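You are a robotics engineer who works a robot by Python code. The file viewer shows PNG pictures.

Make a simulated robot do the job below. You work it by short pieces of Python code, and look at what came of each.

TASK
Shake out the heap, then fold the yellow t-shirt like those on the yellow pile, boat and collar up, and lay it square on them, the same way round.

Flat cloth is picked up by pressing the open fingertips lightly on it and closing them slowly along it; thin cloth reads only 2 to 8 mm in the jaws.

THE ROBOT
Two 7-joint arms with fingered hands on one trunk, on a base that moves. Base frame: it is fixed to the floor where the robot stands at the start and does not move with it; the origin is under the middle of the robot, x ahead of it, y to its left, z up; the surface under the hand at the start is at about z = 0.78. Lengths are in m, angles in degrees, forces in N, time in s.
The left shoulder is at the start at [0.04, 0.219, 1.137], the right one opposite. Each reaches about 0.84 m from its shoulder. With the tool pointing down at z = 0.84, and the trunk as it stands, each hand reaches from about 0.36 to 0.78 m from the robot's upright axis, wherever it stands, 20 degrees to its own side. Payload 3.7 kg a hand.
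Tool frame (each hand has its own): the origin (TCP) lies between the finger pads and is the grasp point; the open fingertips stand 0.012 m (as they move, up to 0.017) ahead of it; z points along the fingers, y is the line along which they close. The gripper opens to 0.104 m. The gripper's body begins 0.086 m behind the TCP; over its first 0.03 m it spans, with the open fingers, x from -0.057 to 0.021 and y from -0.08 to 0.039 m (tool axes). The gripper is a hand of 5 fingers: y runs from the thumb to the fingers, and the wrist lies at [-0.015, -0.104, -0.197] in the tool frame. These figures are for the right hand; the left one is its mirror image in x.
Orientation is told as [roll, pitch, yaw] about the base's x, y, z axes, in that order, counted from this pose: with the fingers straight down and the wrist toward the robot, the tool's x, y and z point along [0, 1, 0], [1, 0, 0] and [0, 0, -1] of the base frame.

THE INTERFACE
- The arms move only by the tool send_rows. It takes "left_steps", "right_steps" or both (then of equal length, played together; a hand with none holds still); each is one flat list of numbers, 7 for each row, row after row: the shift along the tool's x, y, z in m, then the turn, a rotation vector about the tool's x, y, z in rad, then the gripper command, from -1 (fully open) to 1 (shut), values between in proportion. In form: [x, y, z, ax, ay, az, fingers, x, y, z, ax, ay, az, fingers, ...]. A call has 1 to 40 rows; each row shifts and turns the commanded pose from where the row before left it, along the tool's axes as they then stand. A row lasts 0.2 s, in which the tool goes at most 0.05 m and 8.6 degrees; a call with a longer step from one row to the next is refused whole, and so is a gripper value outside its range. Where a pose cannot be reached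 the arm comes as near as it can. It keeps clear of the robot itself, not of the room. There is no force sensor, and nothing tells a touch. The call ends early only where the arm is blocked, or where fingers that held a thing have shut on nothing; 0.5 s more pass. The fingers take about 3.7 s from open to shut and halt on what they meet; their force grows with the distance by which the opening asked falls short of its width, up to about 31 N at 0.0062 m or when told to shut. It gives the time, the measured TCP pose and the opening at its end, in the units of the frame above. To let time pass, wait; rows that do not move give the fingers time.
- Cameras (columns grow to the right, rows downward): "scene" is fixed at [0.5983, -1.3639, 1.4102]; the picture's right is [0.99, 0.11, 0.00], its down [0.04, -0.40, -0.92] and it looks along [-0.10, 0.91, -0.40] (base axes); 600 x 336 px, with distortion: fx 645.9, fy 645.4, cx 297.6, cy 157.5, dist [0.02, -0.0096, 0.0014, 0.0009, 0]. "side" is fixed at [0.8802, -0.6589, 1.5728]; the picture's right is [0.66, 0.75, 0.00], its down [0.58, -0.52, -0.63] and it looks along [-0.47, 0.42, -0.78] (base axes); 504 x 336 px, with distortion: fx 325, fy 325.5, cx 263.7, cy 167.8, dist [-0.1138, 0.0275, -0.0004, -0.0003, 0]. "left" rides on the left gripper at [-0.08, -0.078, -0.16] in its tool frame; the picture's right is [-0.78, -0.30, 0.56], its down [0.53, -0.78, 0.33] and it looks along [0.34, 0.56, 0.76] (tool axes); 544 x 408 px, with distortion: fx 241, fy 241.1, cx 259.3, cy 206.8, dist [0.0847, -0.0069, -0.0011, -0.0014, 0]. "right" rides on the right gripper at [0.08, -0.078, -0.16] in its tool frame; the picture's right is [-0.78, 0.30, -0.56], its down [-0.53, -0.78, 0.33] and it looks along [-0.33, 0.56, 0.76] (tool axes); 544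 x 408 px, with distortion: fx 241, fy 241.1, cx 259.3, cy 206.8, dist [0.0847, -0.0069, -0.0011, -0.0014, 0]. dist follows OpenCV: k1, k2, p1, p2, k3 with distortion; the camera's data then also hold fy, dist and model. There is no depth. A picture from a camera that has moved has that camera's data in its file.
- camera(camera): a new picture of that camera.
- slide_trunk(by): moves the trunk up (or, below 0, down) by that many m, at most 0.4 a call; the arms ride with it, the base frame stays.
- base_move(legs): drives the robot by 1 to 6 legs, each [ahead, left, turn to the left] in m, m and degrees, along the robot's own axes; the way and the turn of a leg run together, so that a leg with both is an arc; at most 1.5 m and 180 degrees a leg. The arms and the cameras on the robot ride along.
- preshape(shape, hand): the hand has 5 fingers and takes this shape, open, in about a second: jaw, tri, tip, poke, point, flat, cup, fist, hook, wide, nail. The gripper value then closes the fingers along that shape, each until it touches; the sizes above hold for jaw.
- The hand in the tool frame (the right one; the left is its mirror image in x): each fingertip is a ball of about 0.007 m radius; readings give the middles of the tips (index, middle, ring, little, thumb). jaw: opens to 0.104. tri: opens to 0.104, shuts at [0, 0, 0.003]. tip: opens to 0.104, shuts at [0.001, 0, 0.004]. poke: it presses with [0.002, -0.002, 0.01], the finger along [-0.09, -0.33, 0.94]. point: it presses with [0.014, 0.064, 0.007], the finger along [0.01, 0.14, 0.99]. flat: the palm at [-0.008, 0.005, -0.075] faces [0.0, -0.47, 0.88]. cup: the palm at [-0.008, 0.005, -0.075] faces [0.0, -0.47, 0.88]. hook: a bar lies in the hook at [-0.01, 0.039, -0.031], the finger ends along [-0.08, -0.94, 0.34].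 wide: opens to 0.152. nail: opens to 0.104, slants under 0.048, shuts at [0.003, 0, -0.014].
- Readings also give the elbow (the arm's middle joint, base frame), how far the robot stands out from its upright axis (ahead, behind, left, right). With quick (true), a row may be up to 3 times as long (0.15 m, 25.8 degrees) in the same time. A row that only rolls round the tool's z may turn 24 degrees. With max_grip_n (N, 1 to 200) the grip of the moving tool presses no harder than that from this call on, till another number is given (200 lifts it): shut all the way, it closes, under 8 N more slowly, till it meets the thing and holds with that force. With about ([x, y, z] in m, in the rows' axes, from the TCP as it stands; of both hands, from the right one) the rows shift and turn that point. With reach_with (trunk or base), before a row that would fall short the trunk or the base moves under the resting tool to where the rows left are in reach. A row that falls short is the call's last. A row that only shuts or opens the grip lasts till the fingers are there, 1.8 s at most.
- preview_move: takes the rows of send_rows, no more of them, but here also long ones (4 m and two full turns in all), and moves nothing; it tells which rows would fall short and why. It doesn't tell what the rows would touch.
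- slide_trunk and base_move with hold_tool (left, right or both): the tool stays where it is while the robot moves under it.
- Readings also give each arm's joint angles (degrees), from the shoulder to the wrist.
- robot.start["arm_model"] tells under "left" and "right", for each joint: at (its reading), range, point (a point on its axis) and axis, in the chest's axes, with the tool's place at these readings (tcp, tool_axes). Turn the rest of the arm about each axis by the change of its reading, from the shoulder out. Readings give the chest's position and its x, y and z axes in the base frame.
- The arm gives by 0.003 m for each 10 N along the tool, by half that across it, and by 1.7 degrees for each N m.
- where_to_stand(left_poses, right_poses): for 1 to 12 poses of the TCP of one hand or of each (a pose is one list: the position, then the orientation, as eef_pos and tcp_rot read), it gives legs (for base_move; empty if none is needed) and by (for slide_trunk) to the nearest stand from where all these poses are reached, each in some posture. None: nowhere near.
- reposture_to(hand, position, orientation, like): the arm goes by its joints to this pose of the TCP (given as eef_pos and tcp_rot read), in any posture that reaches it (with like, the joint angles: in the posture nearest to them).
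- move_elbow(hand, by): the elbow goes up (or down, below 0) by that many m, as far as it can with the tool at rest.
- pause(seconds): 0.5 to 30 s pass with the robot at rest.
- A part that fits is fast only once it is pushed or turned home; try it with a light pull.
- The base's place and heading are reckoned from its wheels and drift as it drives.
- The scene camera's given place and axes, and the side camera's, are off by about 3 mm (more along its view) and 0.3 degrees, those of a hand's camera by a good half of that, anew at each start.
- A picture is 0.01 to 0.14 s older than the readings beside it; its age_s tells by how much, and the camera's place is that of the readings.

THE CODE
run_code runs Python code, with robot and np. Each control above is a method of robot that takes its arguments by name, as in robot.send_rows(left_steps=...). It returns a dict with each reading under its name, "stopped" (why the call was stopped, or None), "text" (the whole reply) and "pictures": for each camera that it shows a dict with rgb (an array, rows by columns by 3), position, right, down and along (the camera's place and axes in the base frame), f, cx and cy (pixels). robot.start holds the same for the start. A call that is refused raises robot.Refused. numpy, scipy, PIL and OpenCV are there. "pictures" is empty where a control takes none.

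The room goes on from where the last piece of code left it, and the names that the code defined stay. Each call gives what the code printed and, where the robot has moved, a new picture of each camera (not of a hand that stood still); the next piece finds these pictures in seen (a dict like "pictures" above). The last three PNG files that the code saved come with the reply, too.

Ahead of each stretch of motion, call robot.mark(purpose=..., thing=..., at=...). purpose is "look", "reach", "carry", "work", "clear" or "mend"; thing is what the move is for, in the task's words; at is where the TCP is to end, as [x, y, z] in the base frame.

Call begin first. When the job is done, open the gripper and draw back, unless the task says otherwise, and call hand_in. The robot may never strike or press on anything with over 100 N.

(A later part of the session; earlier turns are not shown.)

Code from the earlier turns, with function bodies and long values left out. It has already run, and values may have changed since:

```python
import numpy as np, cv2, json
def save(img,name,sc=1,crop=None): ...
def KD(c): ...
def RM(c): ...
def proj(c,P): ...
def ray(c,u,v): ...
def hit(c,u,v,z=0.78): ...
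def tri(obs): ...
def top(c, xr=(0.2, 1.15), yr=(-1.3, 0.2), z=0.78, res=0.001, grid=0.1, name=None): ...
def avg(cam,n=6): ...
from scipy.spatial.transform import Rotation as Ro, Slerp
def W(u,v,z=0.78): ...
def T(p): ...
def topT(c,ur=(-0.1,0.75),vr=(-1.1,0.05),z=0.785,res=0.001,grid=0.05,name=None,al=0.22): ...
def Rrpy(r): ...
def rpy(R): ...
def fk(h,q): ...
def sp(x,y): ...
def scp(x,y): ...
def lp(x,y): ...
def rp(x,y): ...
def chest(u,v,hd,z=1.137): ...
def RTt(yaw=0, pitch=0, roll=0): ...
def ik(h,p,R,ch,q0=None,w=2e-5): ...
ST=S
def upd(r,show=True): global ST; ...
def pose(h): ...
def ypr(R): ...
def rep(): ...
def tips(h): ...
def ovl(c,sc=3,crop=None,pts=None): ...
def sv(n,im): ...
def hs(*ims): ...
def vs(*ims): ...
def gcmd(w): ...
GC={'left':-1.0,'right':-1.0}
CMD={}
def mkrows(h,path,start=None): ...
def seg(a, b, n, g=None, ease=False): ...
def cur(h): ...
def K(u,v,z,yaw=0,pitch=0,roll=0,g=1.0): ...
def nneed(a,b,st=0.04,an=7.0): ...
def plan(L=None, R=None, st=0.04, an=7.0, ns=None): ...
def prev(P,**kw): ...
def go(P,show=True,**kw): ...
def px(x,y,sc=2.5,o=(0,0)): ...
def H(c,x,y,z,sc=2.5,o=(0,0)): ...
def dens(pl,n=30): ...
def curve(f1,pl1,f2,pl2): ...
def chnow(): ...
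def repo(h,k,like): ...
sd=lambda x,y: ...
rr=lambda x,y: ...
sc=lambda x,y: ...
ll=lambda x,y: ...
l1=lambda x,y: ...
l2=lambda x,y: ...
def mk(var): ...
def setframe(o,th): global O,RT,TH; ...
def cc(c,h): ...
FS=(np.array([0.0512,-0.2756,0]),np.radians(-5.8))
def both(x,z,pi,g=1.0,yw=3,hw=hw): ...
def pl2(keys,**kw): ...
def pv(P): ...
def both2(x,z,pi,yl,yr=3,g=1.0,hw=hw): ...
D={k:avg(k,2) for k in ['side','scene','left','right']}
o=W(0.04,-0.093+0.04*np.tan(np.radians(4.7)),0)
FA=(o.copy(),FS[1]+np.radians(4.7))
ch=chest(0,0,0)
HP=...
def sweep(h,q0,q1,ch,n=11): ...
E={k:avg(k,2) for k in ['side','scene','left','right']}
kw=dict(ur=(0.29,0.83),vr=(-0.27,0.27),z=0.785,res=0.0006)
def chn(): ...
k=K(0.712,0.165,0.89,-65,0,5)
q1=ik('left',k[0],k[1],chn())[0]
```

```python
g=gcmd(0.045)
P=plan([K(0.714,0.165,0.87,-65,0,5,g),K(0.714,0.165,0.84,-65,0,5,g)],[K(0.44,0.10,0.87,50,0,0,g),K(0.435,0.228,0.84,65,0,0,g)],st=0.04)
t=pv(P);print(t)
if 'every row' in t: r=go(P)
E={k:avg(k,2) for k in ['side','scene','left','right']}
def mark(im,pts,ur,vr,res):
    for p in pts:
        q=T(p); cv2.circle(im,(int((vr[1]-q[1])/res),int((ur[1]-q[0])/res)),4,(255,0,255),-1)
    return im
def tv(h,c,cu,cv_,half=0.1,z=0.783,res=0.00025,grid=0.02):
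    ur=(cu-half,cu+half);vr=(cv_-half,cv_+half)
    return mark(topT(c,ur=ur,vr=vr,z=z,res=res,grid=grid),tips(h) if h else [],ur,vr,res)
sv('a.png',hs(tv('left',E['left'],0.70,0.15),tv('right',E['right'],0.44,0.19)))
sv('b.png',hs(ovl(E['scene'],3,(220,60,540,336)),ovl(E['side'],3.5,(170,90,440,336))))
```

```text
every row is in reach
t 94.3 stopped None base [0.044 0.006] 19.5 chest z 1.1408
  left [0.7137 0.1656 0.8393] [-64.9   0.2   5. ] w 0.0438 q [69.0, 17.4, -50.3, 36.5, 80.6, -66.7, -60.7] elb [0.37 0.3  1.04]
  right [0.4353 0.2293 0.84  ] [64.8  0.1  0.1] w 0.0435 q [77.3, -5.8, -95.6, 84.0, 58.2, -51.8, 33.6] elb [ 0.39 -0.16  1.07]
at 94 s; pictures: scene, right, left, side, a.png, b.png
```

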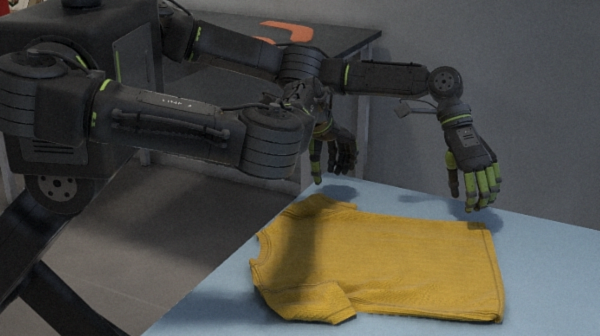

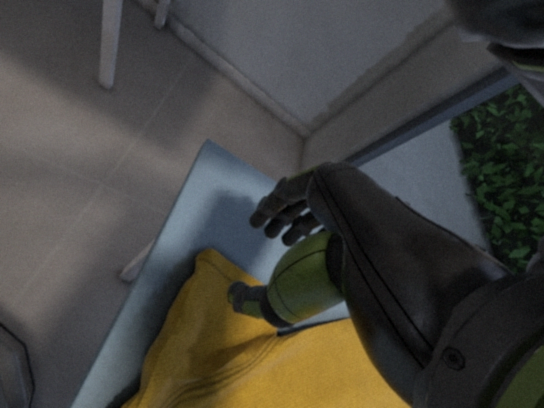

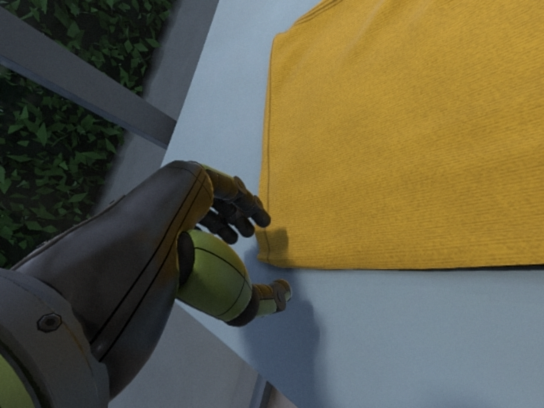

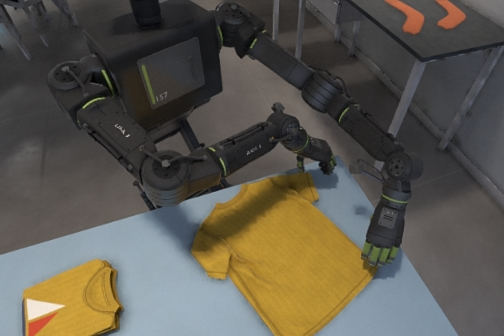

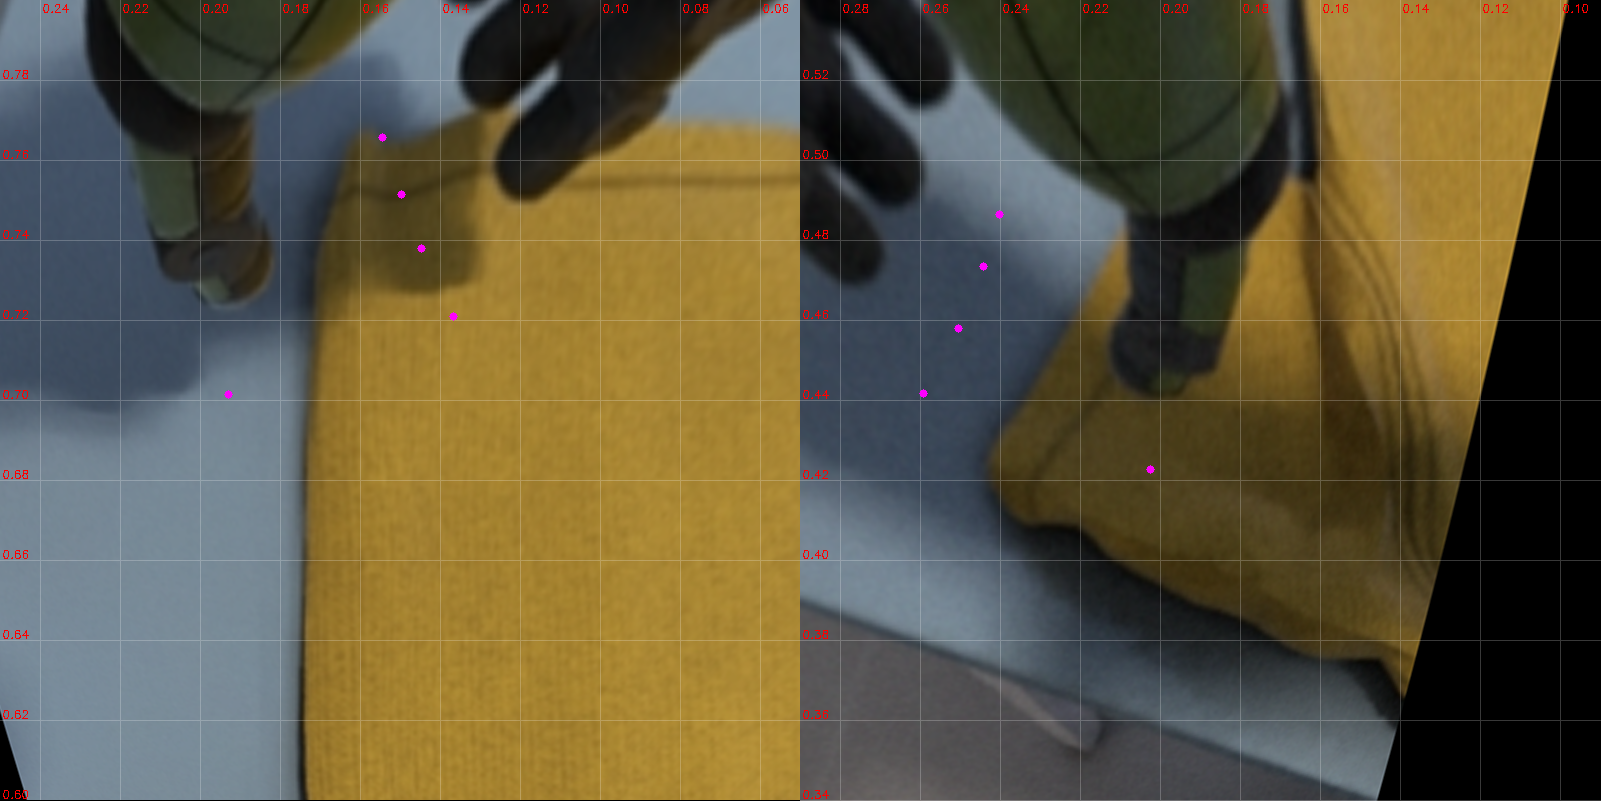

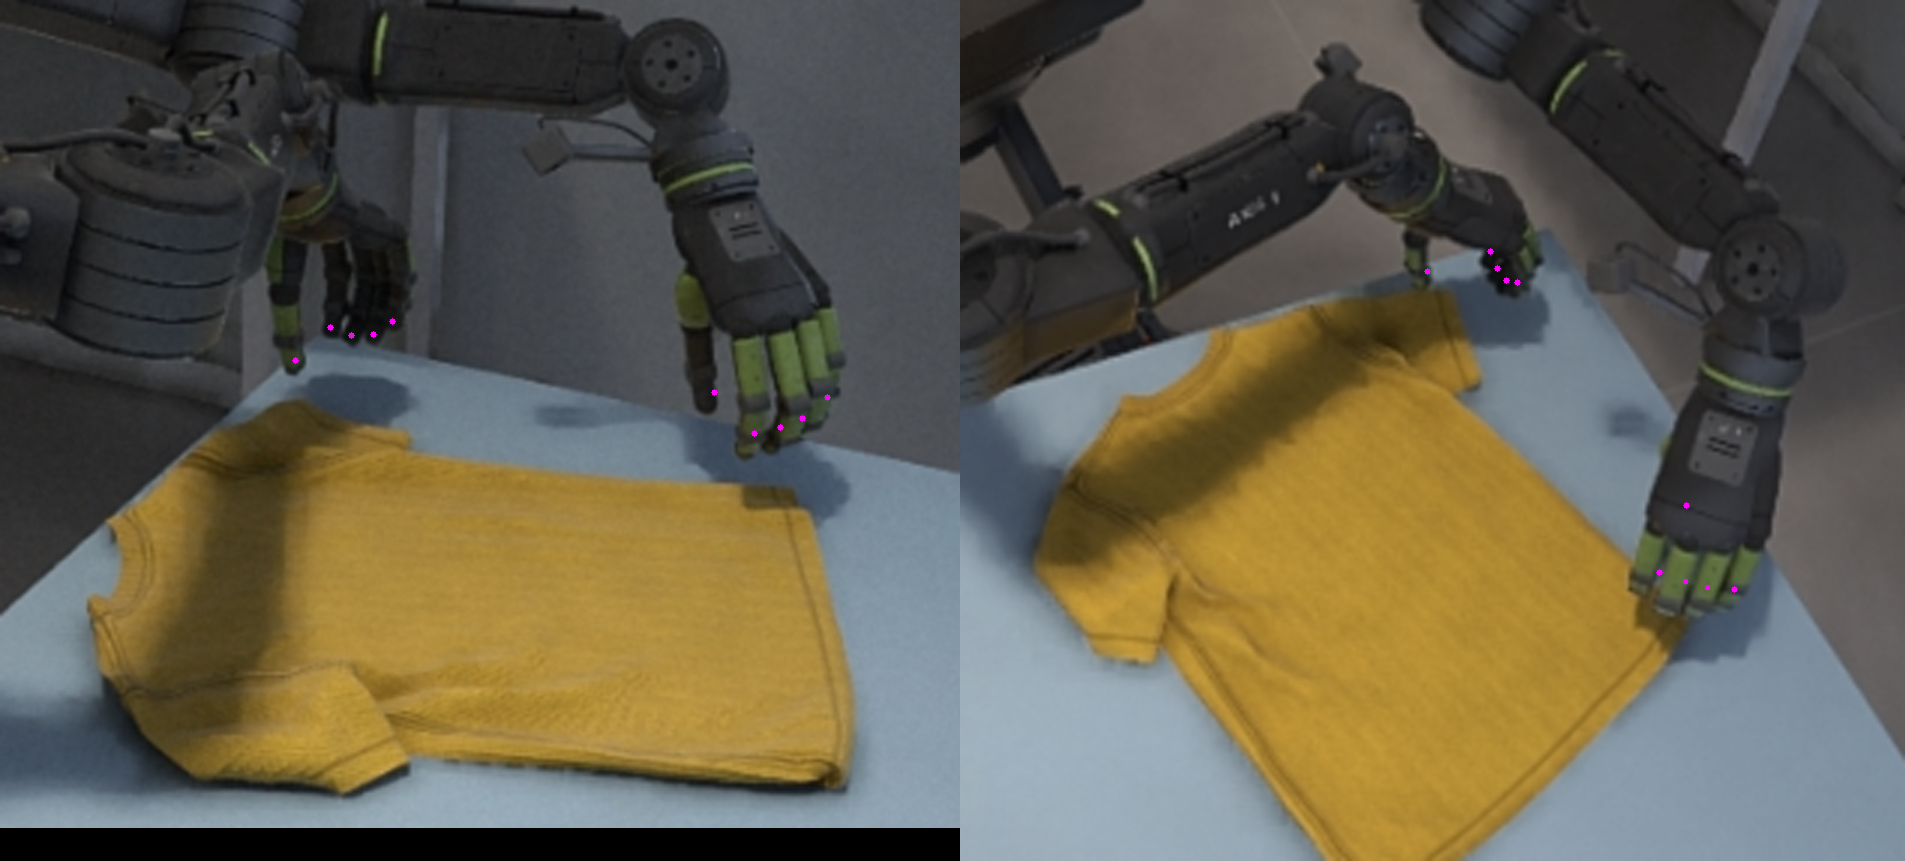

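```python
g=gcmd(0.044)
P=plan([K(0.717,0.167,0.805,-70,0,2,g),K(0.717,0.167,0.790,-70,0,2,g)],[K(0.437,0.228,0.805,62,0,0,g),K(0.437,0.228,0.790,62,0,0,g)],ns=[2,3])
t=pv(P);print(t)
if 'every row' in t: r=go(P)
for h in ('left','right'): print(ST[h+'_fingertips'],(tips(h)[:,2]-0.007).round(4))
E={k:avg(k,1) for k in ['scene','left','right']}
sv('a.png',hs(ovl(E['left'],4,(170,150,390,370)),ovl(E['right'],4,(150,150,370,370))))
sv('b.png',ovl(E['scene'],6,(270,140,530,260)))
```

```text
left hand would fall short: row 2, 4 (row 2: the arm is stretched; short by 0.012 m and 2.0 degrees; the last pose is in reach with the trunk moved by -0.1 m; with reach_with the robot looks for a pla
[[-0.0061, 0.0293, 0.0032], [0.0126, 0.0293, 0.0036], [0.0274, 0.0304, -0.0001], [0.0434, 0.0322, -0.0118], [0.0001, -0.0299, 0.0036]] [0.8287 0.8299 0.8349 0.8479 0.8286]
[[0.007, 0.0297, 0.0036], [-0.0113, 0.0287, 0.0043], [-0.0281, 0.0295, -0.0001], [-0.0416, 0.0316, -0.0125], [0.0001, -0.0299, 0.0029]] [0.8295 0.8287 0.8331 0.8455 0.83  ]
at 94 s; pictures: scene, side, a.png, b.png
```

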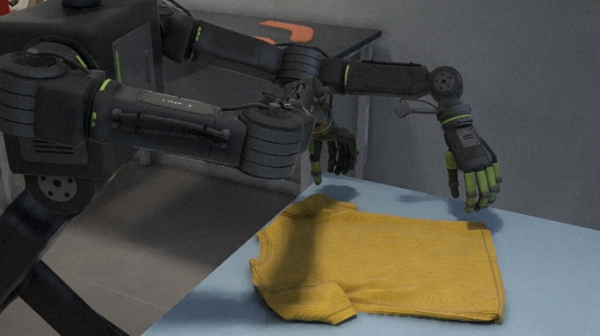

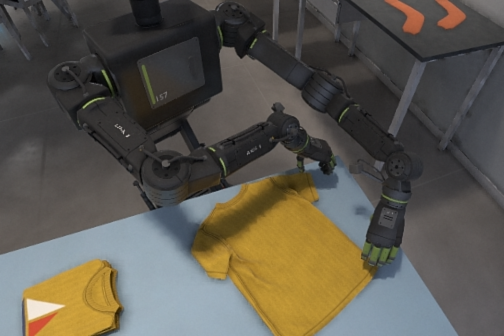

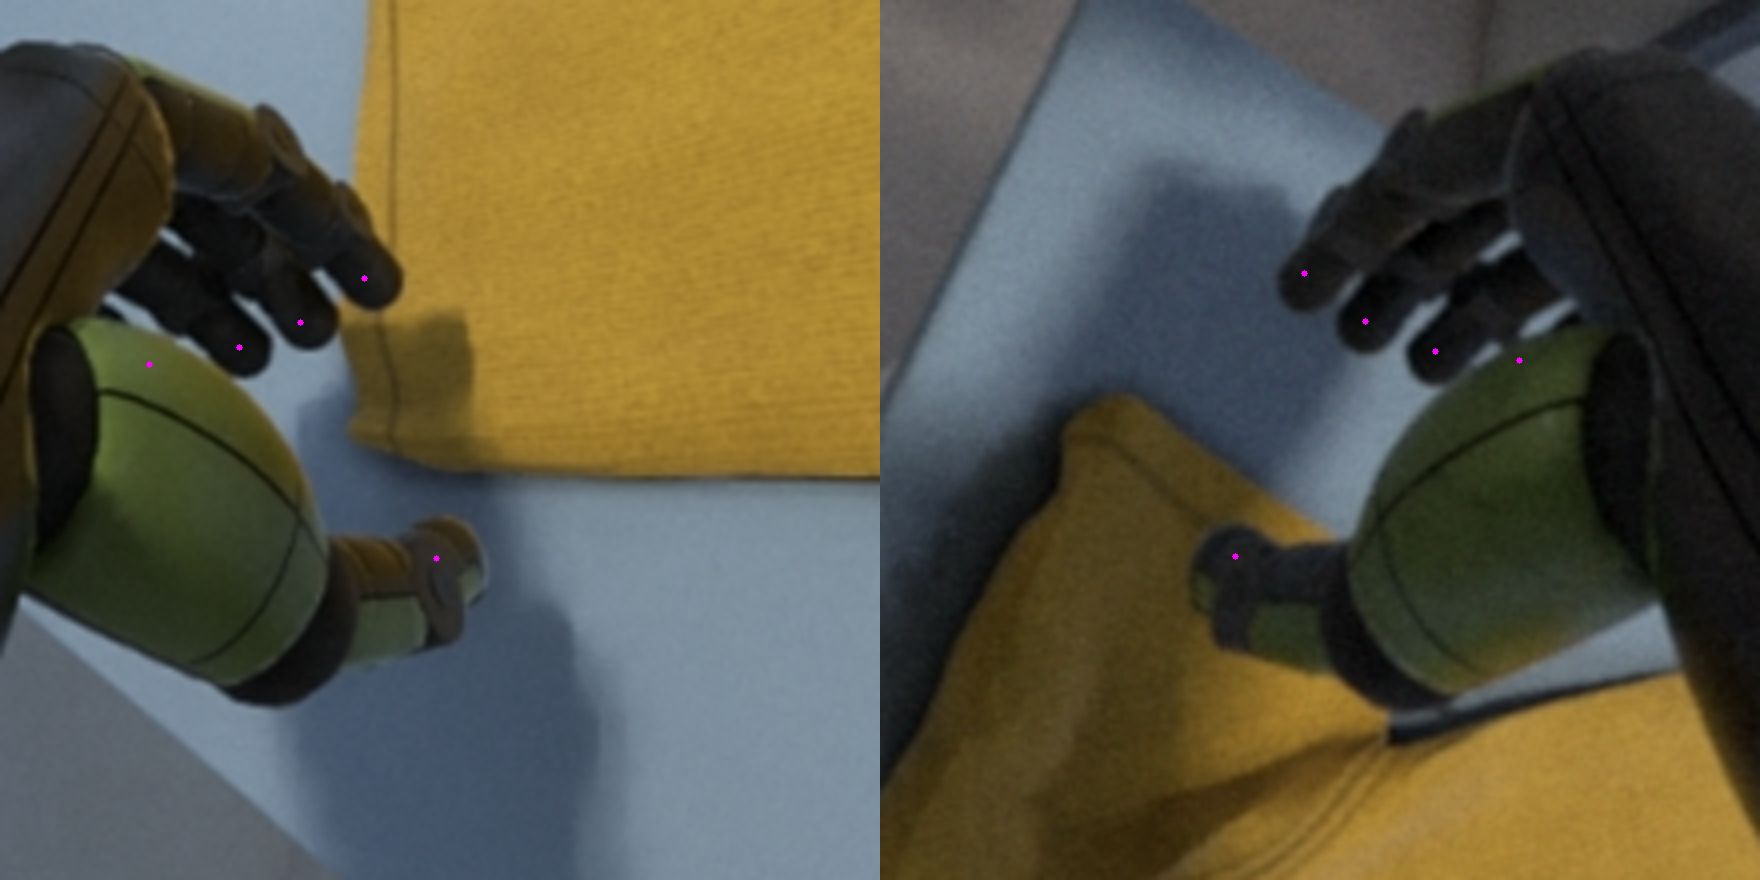

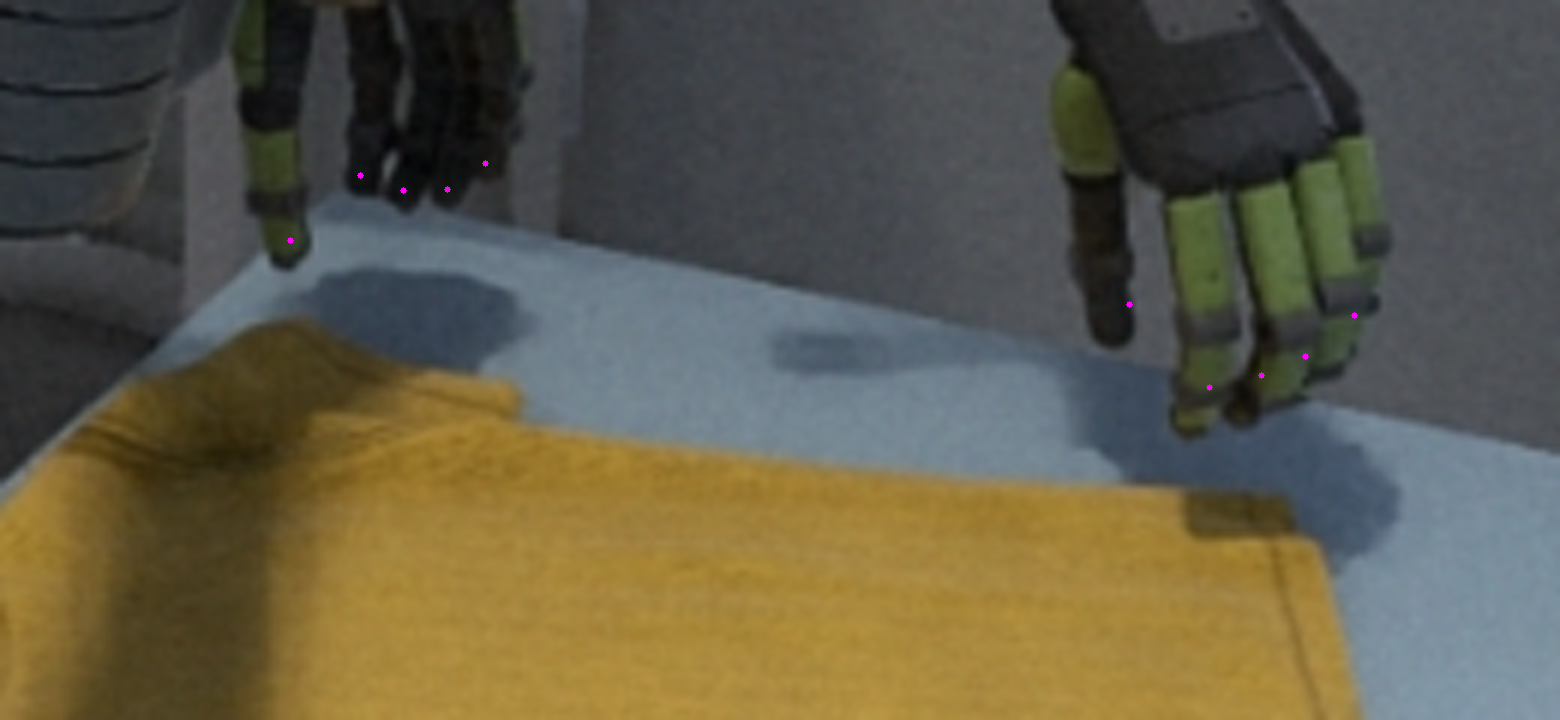

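```python
r=upd(robot.slide_trunk(by=-0.035))
P=plan([K(0.714,0.167,0.790,-66,0,4,g)],[K(0.437,0.228,0.790,62,0,0,g)],ns=[3])
t=pv(P);print(t)
if 'every row' in t: r=go(P)
for h in ('left','right'): print(ST[h+'_fingertips'],(tips(h)[:,2]-0.007).round(4))
E={k:avg(k,1) for k in ['scene','left','right']}
sv('a.png',hs(ovl(E['left'],4,(170,150,390,370)),ovl(E['right'],4,(150,150,370,370))))
sv('b.png',ovl(E['scene'],6,(270,140,530,260)))
```

```text
t 95.4 stopped None base [0.044 0.006] 19.5 chest z 1.1062
  left [0.7129 0.1649 0.8047] [-64.9   0.1   4.9] w 0.0438 q [68.8, 17.1, -49.3, 36.3, 79.6, -67.2, -60.7] elb [0.37 0.3  1.01]
  right [0.4355 0.23   0.8052] [64.8  0.1  0.1] w 0.0435 q [77.4, -6.0, -95.7, 83.7, 58.4, -51.7, 33.5] elb [ 0.39 -0.16  1.04]
every row is in reach
t 96.5 stopped None base [0.044 0.006] 19.5 chest z 1.1062
  left [0.7138 0.1657 0.7952] [-66.2   0.6   4. ] w 0.0442 q [70.0, 14.4, -48.2, 28.4, 81.5, -67.5, -67.0] elb [0.38 0.29 1.01]
  right [0.4363 0.2271 0.7909] [62.  -0.1  0.2] w 0.0432 q [71.6, -5.8, -92.0, 83.1, 52.4, -55.5, 33.8] elb [ 0.38 -0.16  1.01]
[[-0.0061, 0.0293, 0.0032], [0.0099, 0.0295, 0.0047], [0.0274, 0.0304, -0.0001], [0.0434, 0.0322, -0.0118], [0.0001, -0.0299, 0.0036]] [0.7849 0.7845 0.7905 0.8033 0.7843]
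[[0.0057, 0.0287, 0.0039], [-0.0113, 0.0287, 0.0043], [-0.0281, 0.0295, -0.0001], [-0.0416, 0.0316, -0.0125], [0.0001, -0.0299, 0.0029]] [0.78   0.7795 0.7839 0.7962 0.7811]
at 96 s; pictures: scene, right, left, side, a.png, b.png
```

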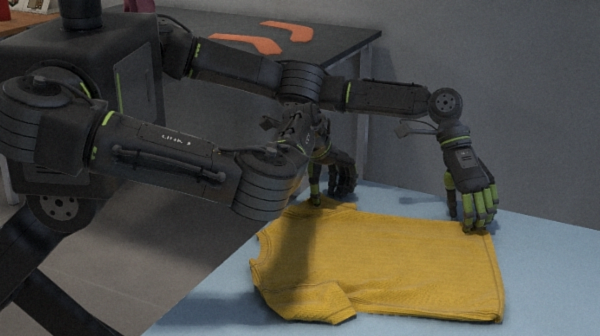

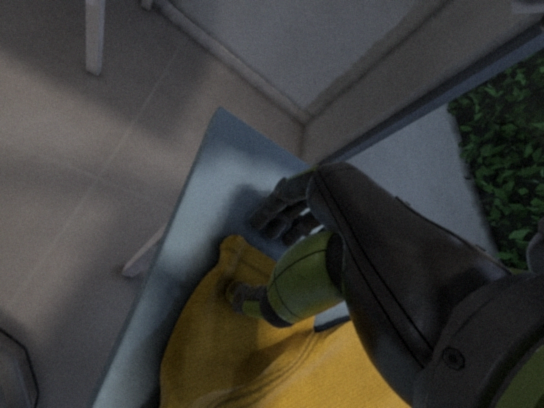

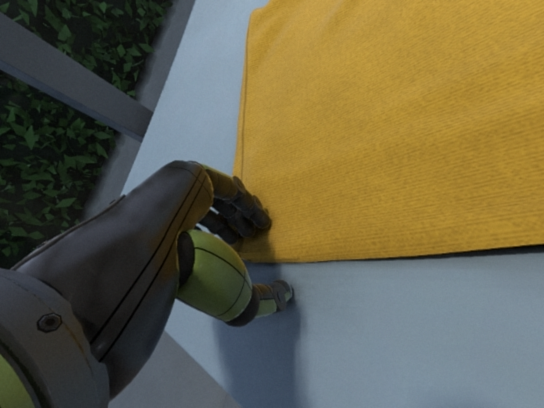

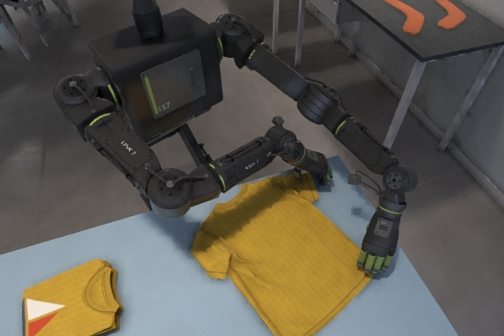

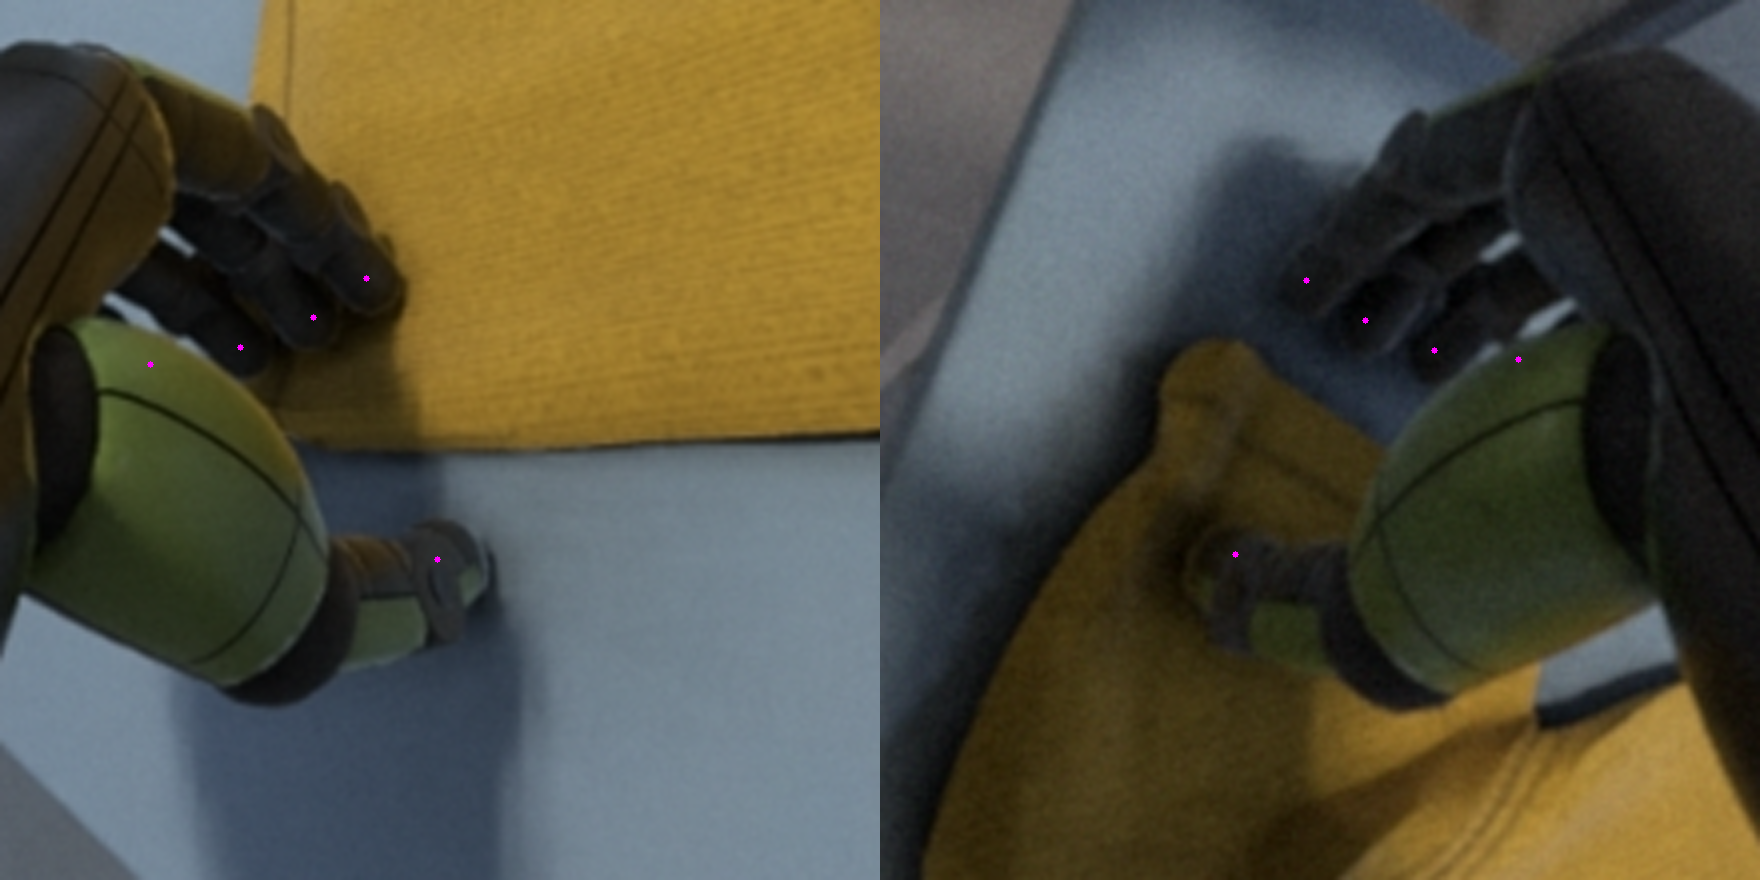

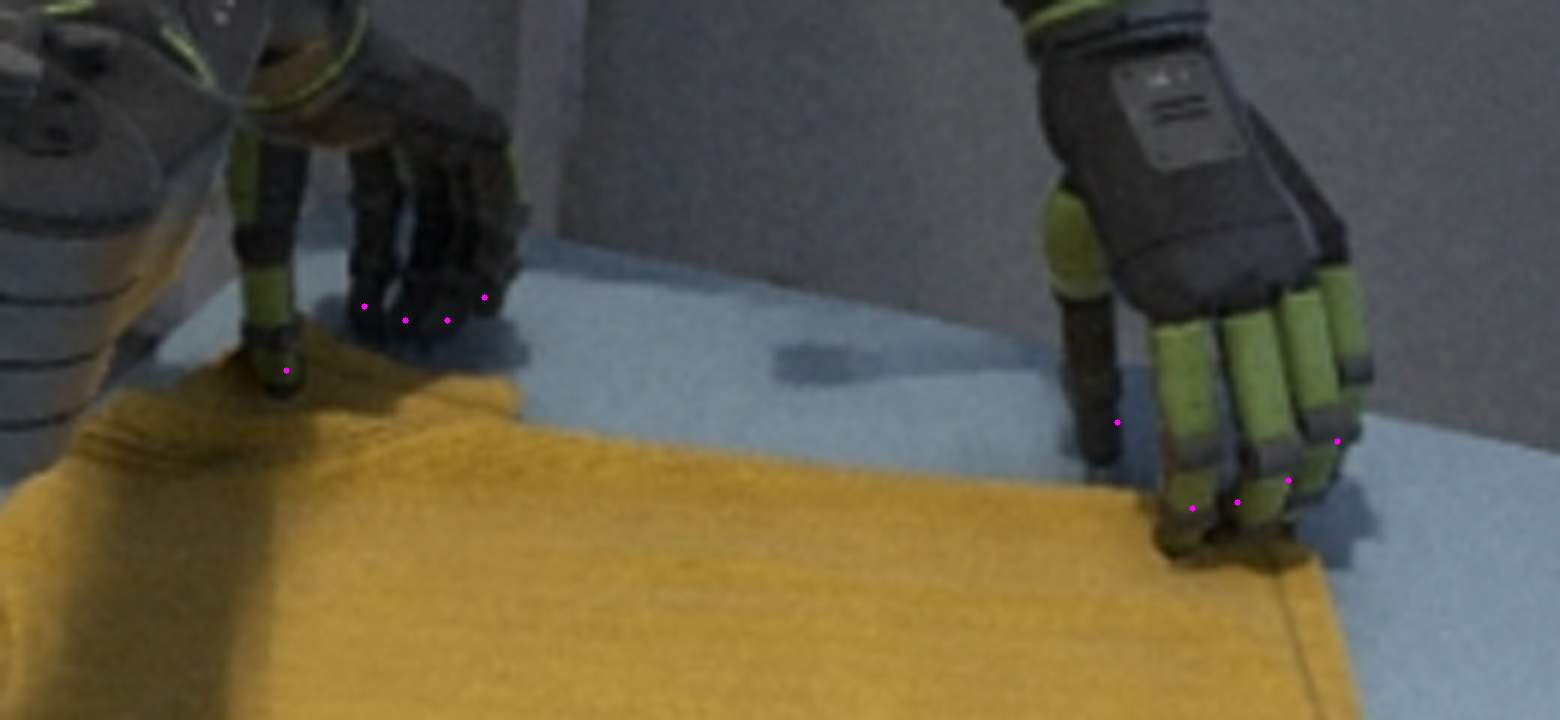

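```python
def goc(P,show=True,**kw):
    # rows counted from the last commanded pose
    r=robot.send_rows(**{h+'_steps':mkrows(h,P[h],CMD[h][:2]) for h in P},**kw)
    for h in P: GC[h]=P[h][-1][2]; CMD[h]=P[h][-1]
    return upd(r,show)
def planc(L=None,R=None,st=0.04,an=7.0,ns=None):
    D={h:k for h,k in (('left',L),('right',R)) if k is not None}
    c={h:CMD[h] for h in D}; out={h:[] for h in D}
    for i in range(len(list(D.values())[0])):
        n=max(nneed(c[h],D[h][i],st,an) for h in D)
        if ns is not None and ns[i]: n=ns[i]
        for h in D: out[h]+=seg(c[h],D[h][i],n); c[h]=D[h][i]
    return out
robot.mark(purpose='reach',thing='left hem corner and left sleeve',at=W(0.716,0.161,0.791).tolist())
P=planc([K(0.714,0.167,0.791,-66,0,4,g),K(0.717,0.160,0.791,-66,0,4,1.0)],[K(0.437,0.228,0.7875,62,0,0,g),K(0.433,0.220,0.7875,62,0,0,1.0)],ns=[1,10])
r=goc(P)
for h in ('left','right'): print(ST[h+'_fingertips'],(tips(h)[:,2]-0.007).round(4))
E={k:avg(k,1) for k in ['scene','left','right']}
sv('a.png',hs(ovl(E['left'],4,(170,150,390,370)),ovl(E['right'],4,(150,150,370,370))))
sv('b.png',ovl(E['scene'],6,(270,140,530,260)))
```

```text
t 101.4 stopped None base [0.044 0.006] 19.5 chest z 1.1061
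  left [0.7178 0.1588 0.7954] [-66.1   0.3   4. ] w 0.0051 q [71.3, 12.3, -48.3, 24.9, 81.1, -67.1, -68.0] elb [0.38 0.27 1.02]
  right [0.4316 0.2202 0.7888] [62.1  0.2 -0.1] w 0.0038 q [71.2, -4.4, -92.4, 85.7, 50.8, -55.9, 35.2] elb [ 0.38 -0.17  1.  ]
[[-0.0086, 0.0091, 0.0042], [0.0111, 0.0088, 0.0031], [0.0284, 0.0061, 0.0013], [0.0425, 0.0078, -0.0129], [-0.0002, 0.0023, -0.0017]] [0.7837 0.7861 0.7891 0.8043 0.7901]
[[0.009, 0.0095, 0.0026], [-0.0118, 0.0114, 0.0042], [-0.0276, 0.0055, 0.001], [-0.0432, 0.0065, -0.012], [0.0, 0.0041, -0.0021]] [0.7792 0.7777 0.7809 0.7939 0.7839]
at 102 s; pictures: scene, right, left, side, a.png, b.png
```

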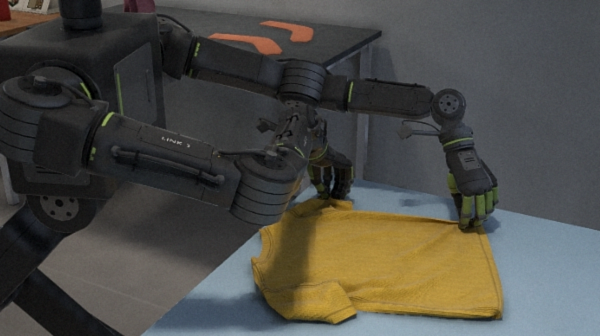

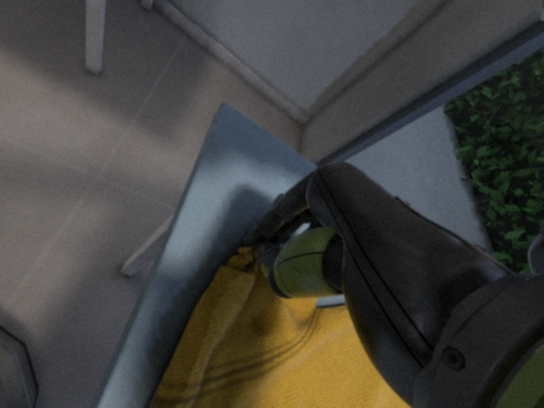

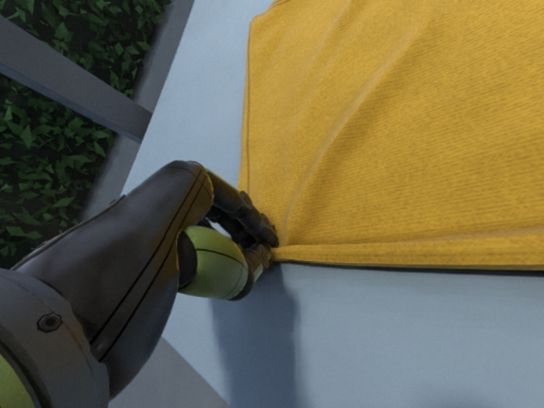

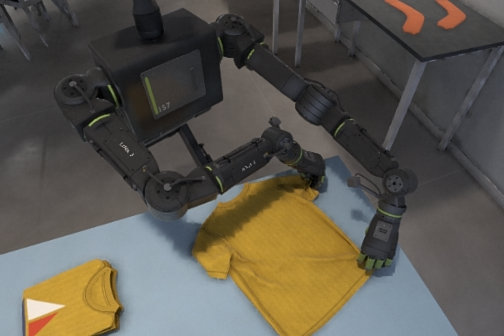

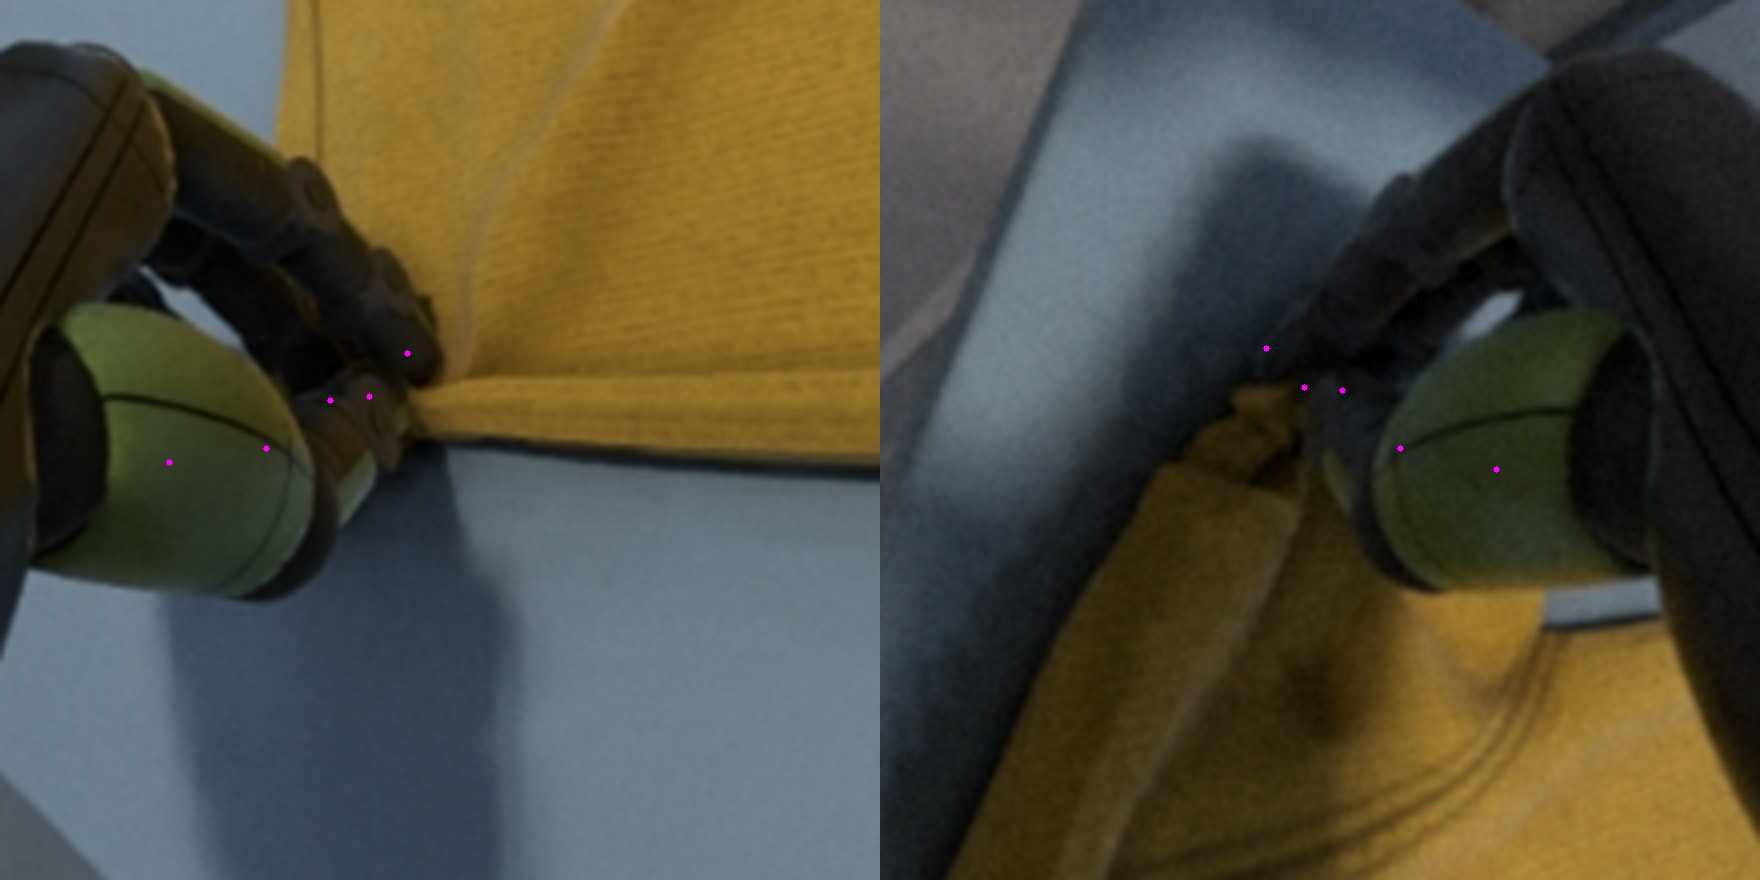

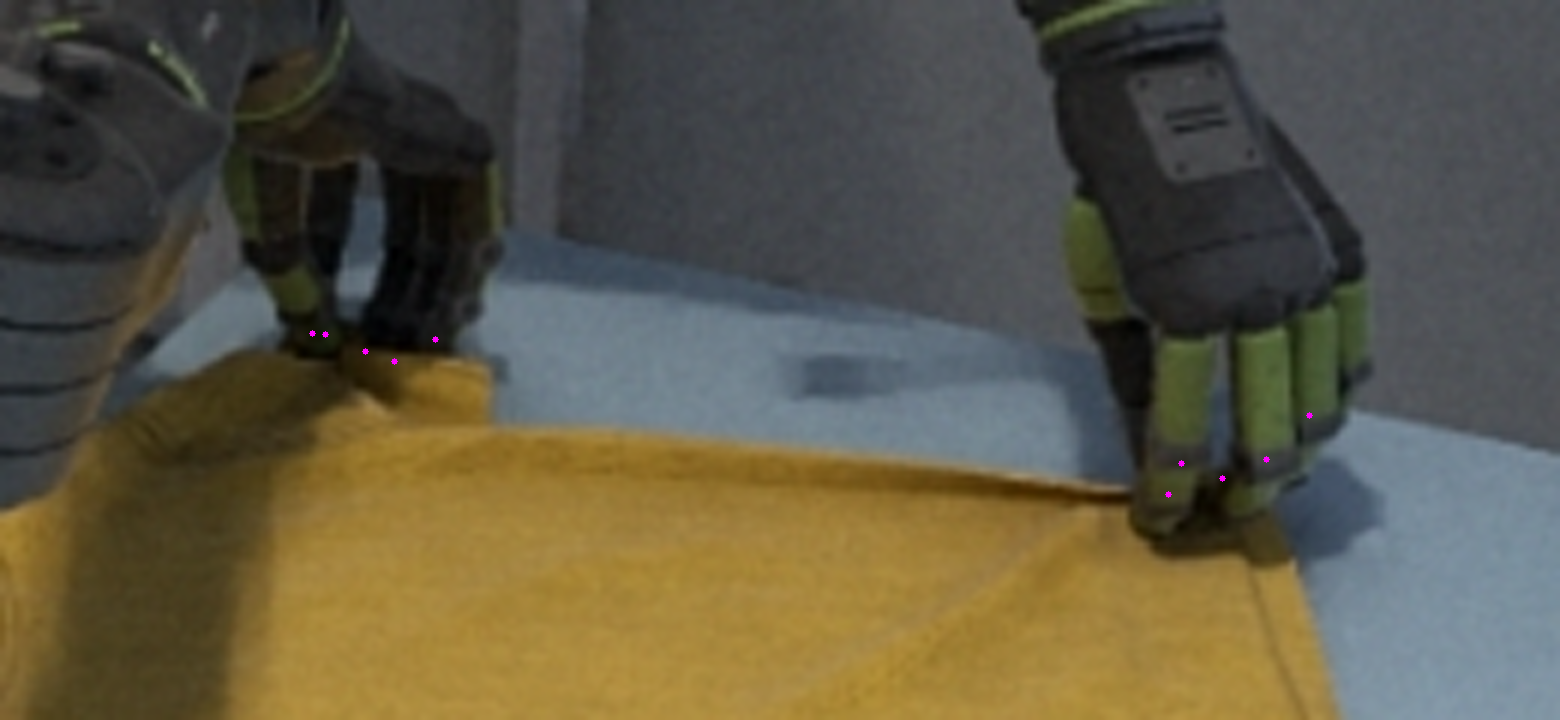

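```python
E['side']=avg('side',2)
kw=dict(ur=(0.29,0.83),vr=(-0.27,0.27),z=0.785,res=0.0006)
sv('a.png',hs(topT(E['side'],**kw),topT(E['scene'],**kw)))
```

```text
at 104 s; pictures: a.png
```

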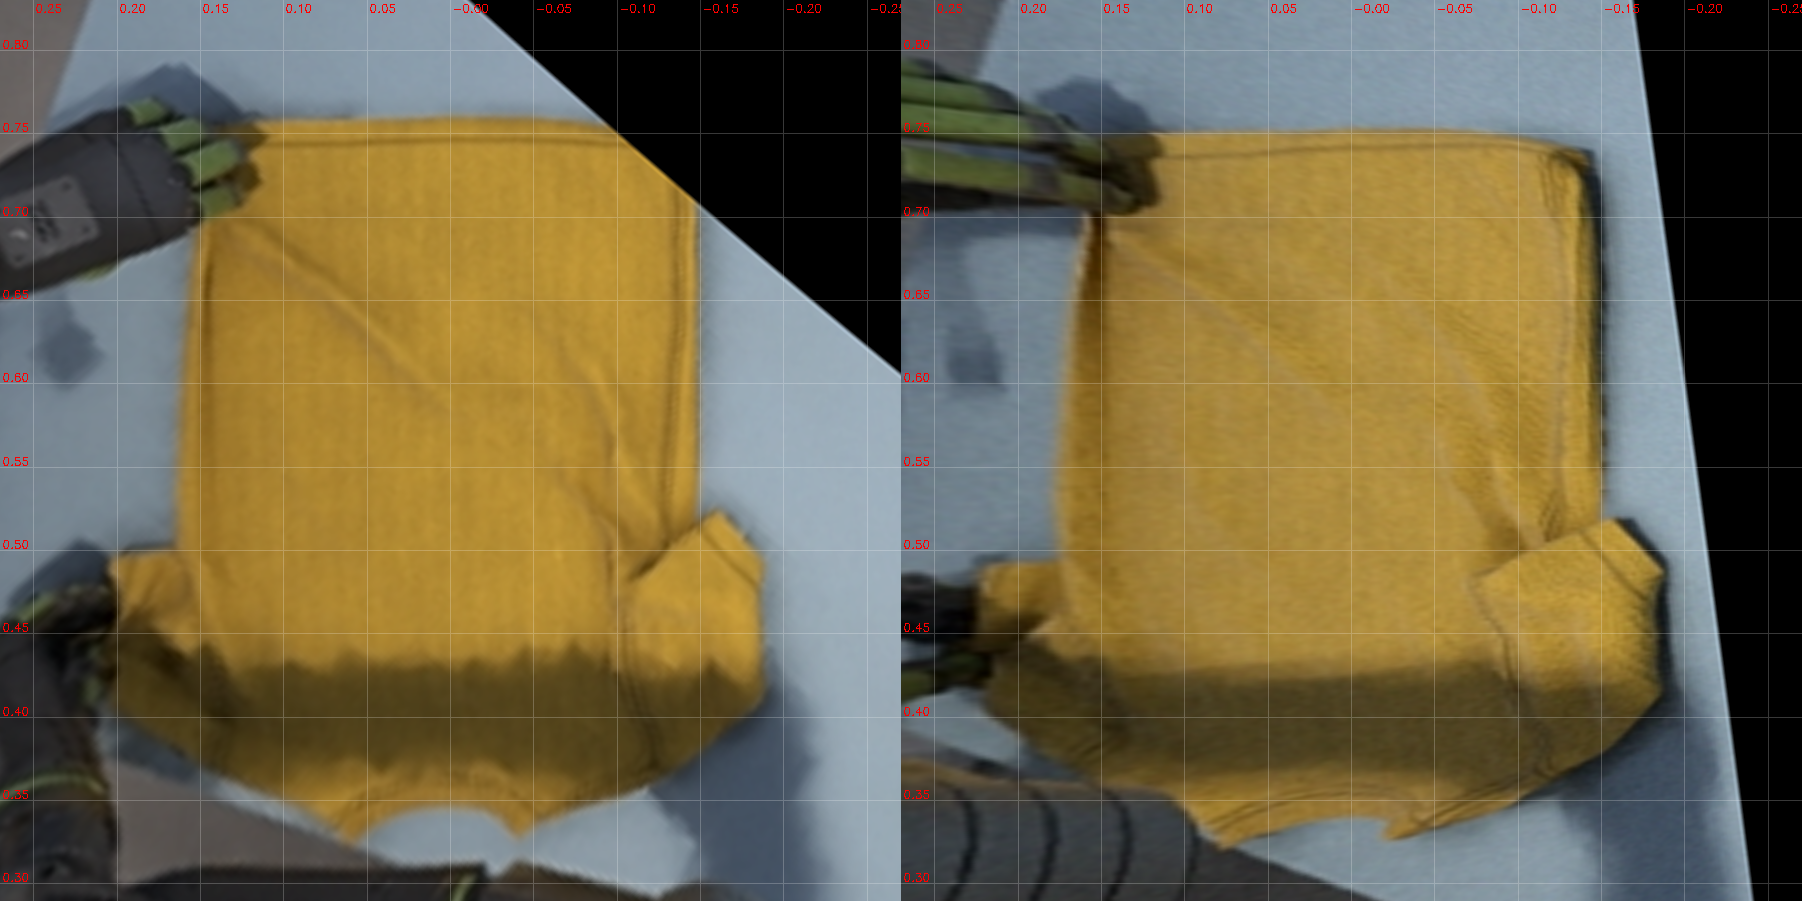

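```python
def arc(p0,p1,hgt,s):
    a=np.pi*s; w=(1-np.cos(a))/2
    p=np.array(p0)+(np.array(p1)-np.array(p0))*w; p[2]+=hgt*np.sin(a); return p
N=14;Ls=[];Rs=[]
for i in range(1,N+1):
    s=i/N
    Ls.append(K(*arc((0.717,0.160,0.793),(0.720,0.070,0.805),0.042,s),-66-4*s,-3*s,4+6*s))
    Rs.append(K(*arc((0.433,0.220,0.788),(0.432,-0.009,0.803),0.095,s),62+38*s,15*s,0))
P=planc(Ls,Rs,ns=[1]*N)
t=pv(P);print(t)
if 'every row' in t:
    robot.mark(purpose='work',thing='fold the left side of the yellow t-shirt in',at=Ls[-1][0].tolist())
    r=goc(P)
E={k:avg(k,1) for k in ['scene','side','left','right']}
sv('a.png',hs(topT(E['side'],**kw),topT(E['scene'],**kw)))
```

```text
every row is in reach
t 108.1 stopped None base [0.044 0.006] 19.5 chest z 1.1055
  left [0.7201 0.0693 0.8048] [-69.9  -3.1   9.8] w 0.0019 q [71.5, 5.3, -52.5, 31.3, 72.9, -63.4, -59.1] elb [0.39 0.24 1.02]
  right [ 0.4321 -0.0108  0.8033] [1.002e+02 1.480e+01 1.000e-01] w 0.0029 q [60.9, 38.7, -76.8, 101.0, 107.1, -52.3, -55.2] elb [ 0.31 -0.4   0.98]
at 108 s; pictures: scene, right, left, side, a.png
```

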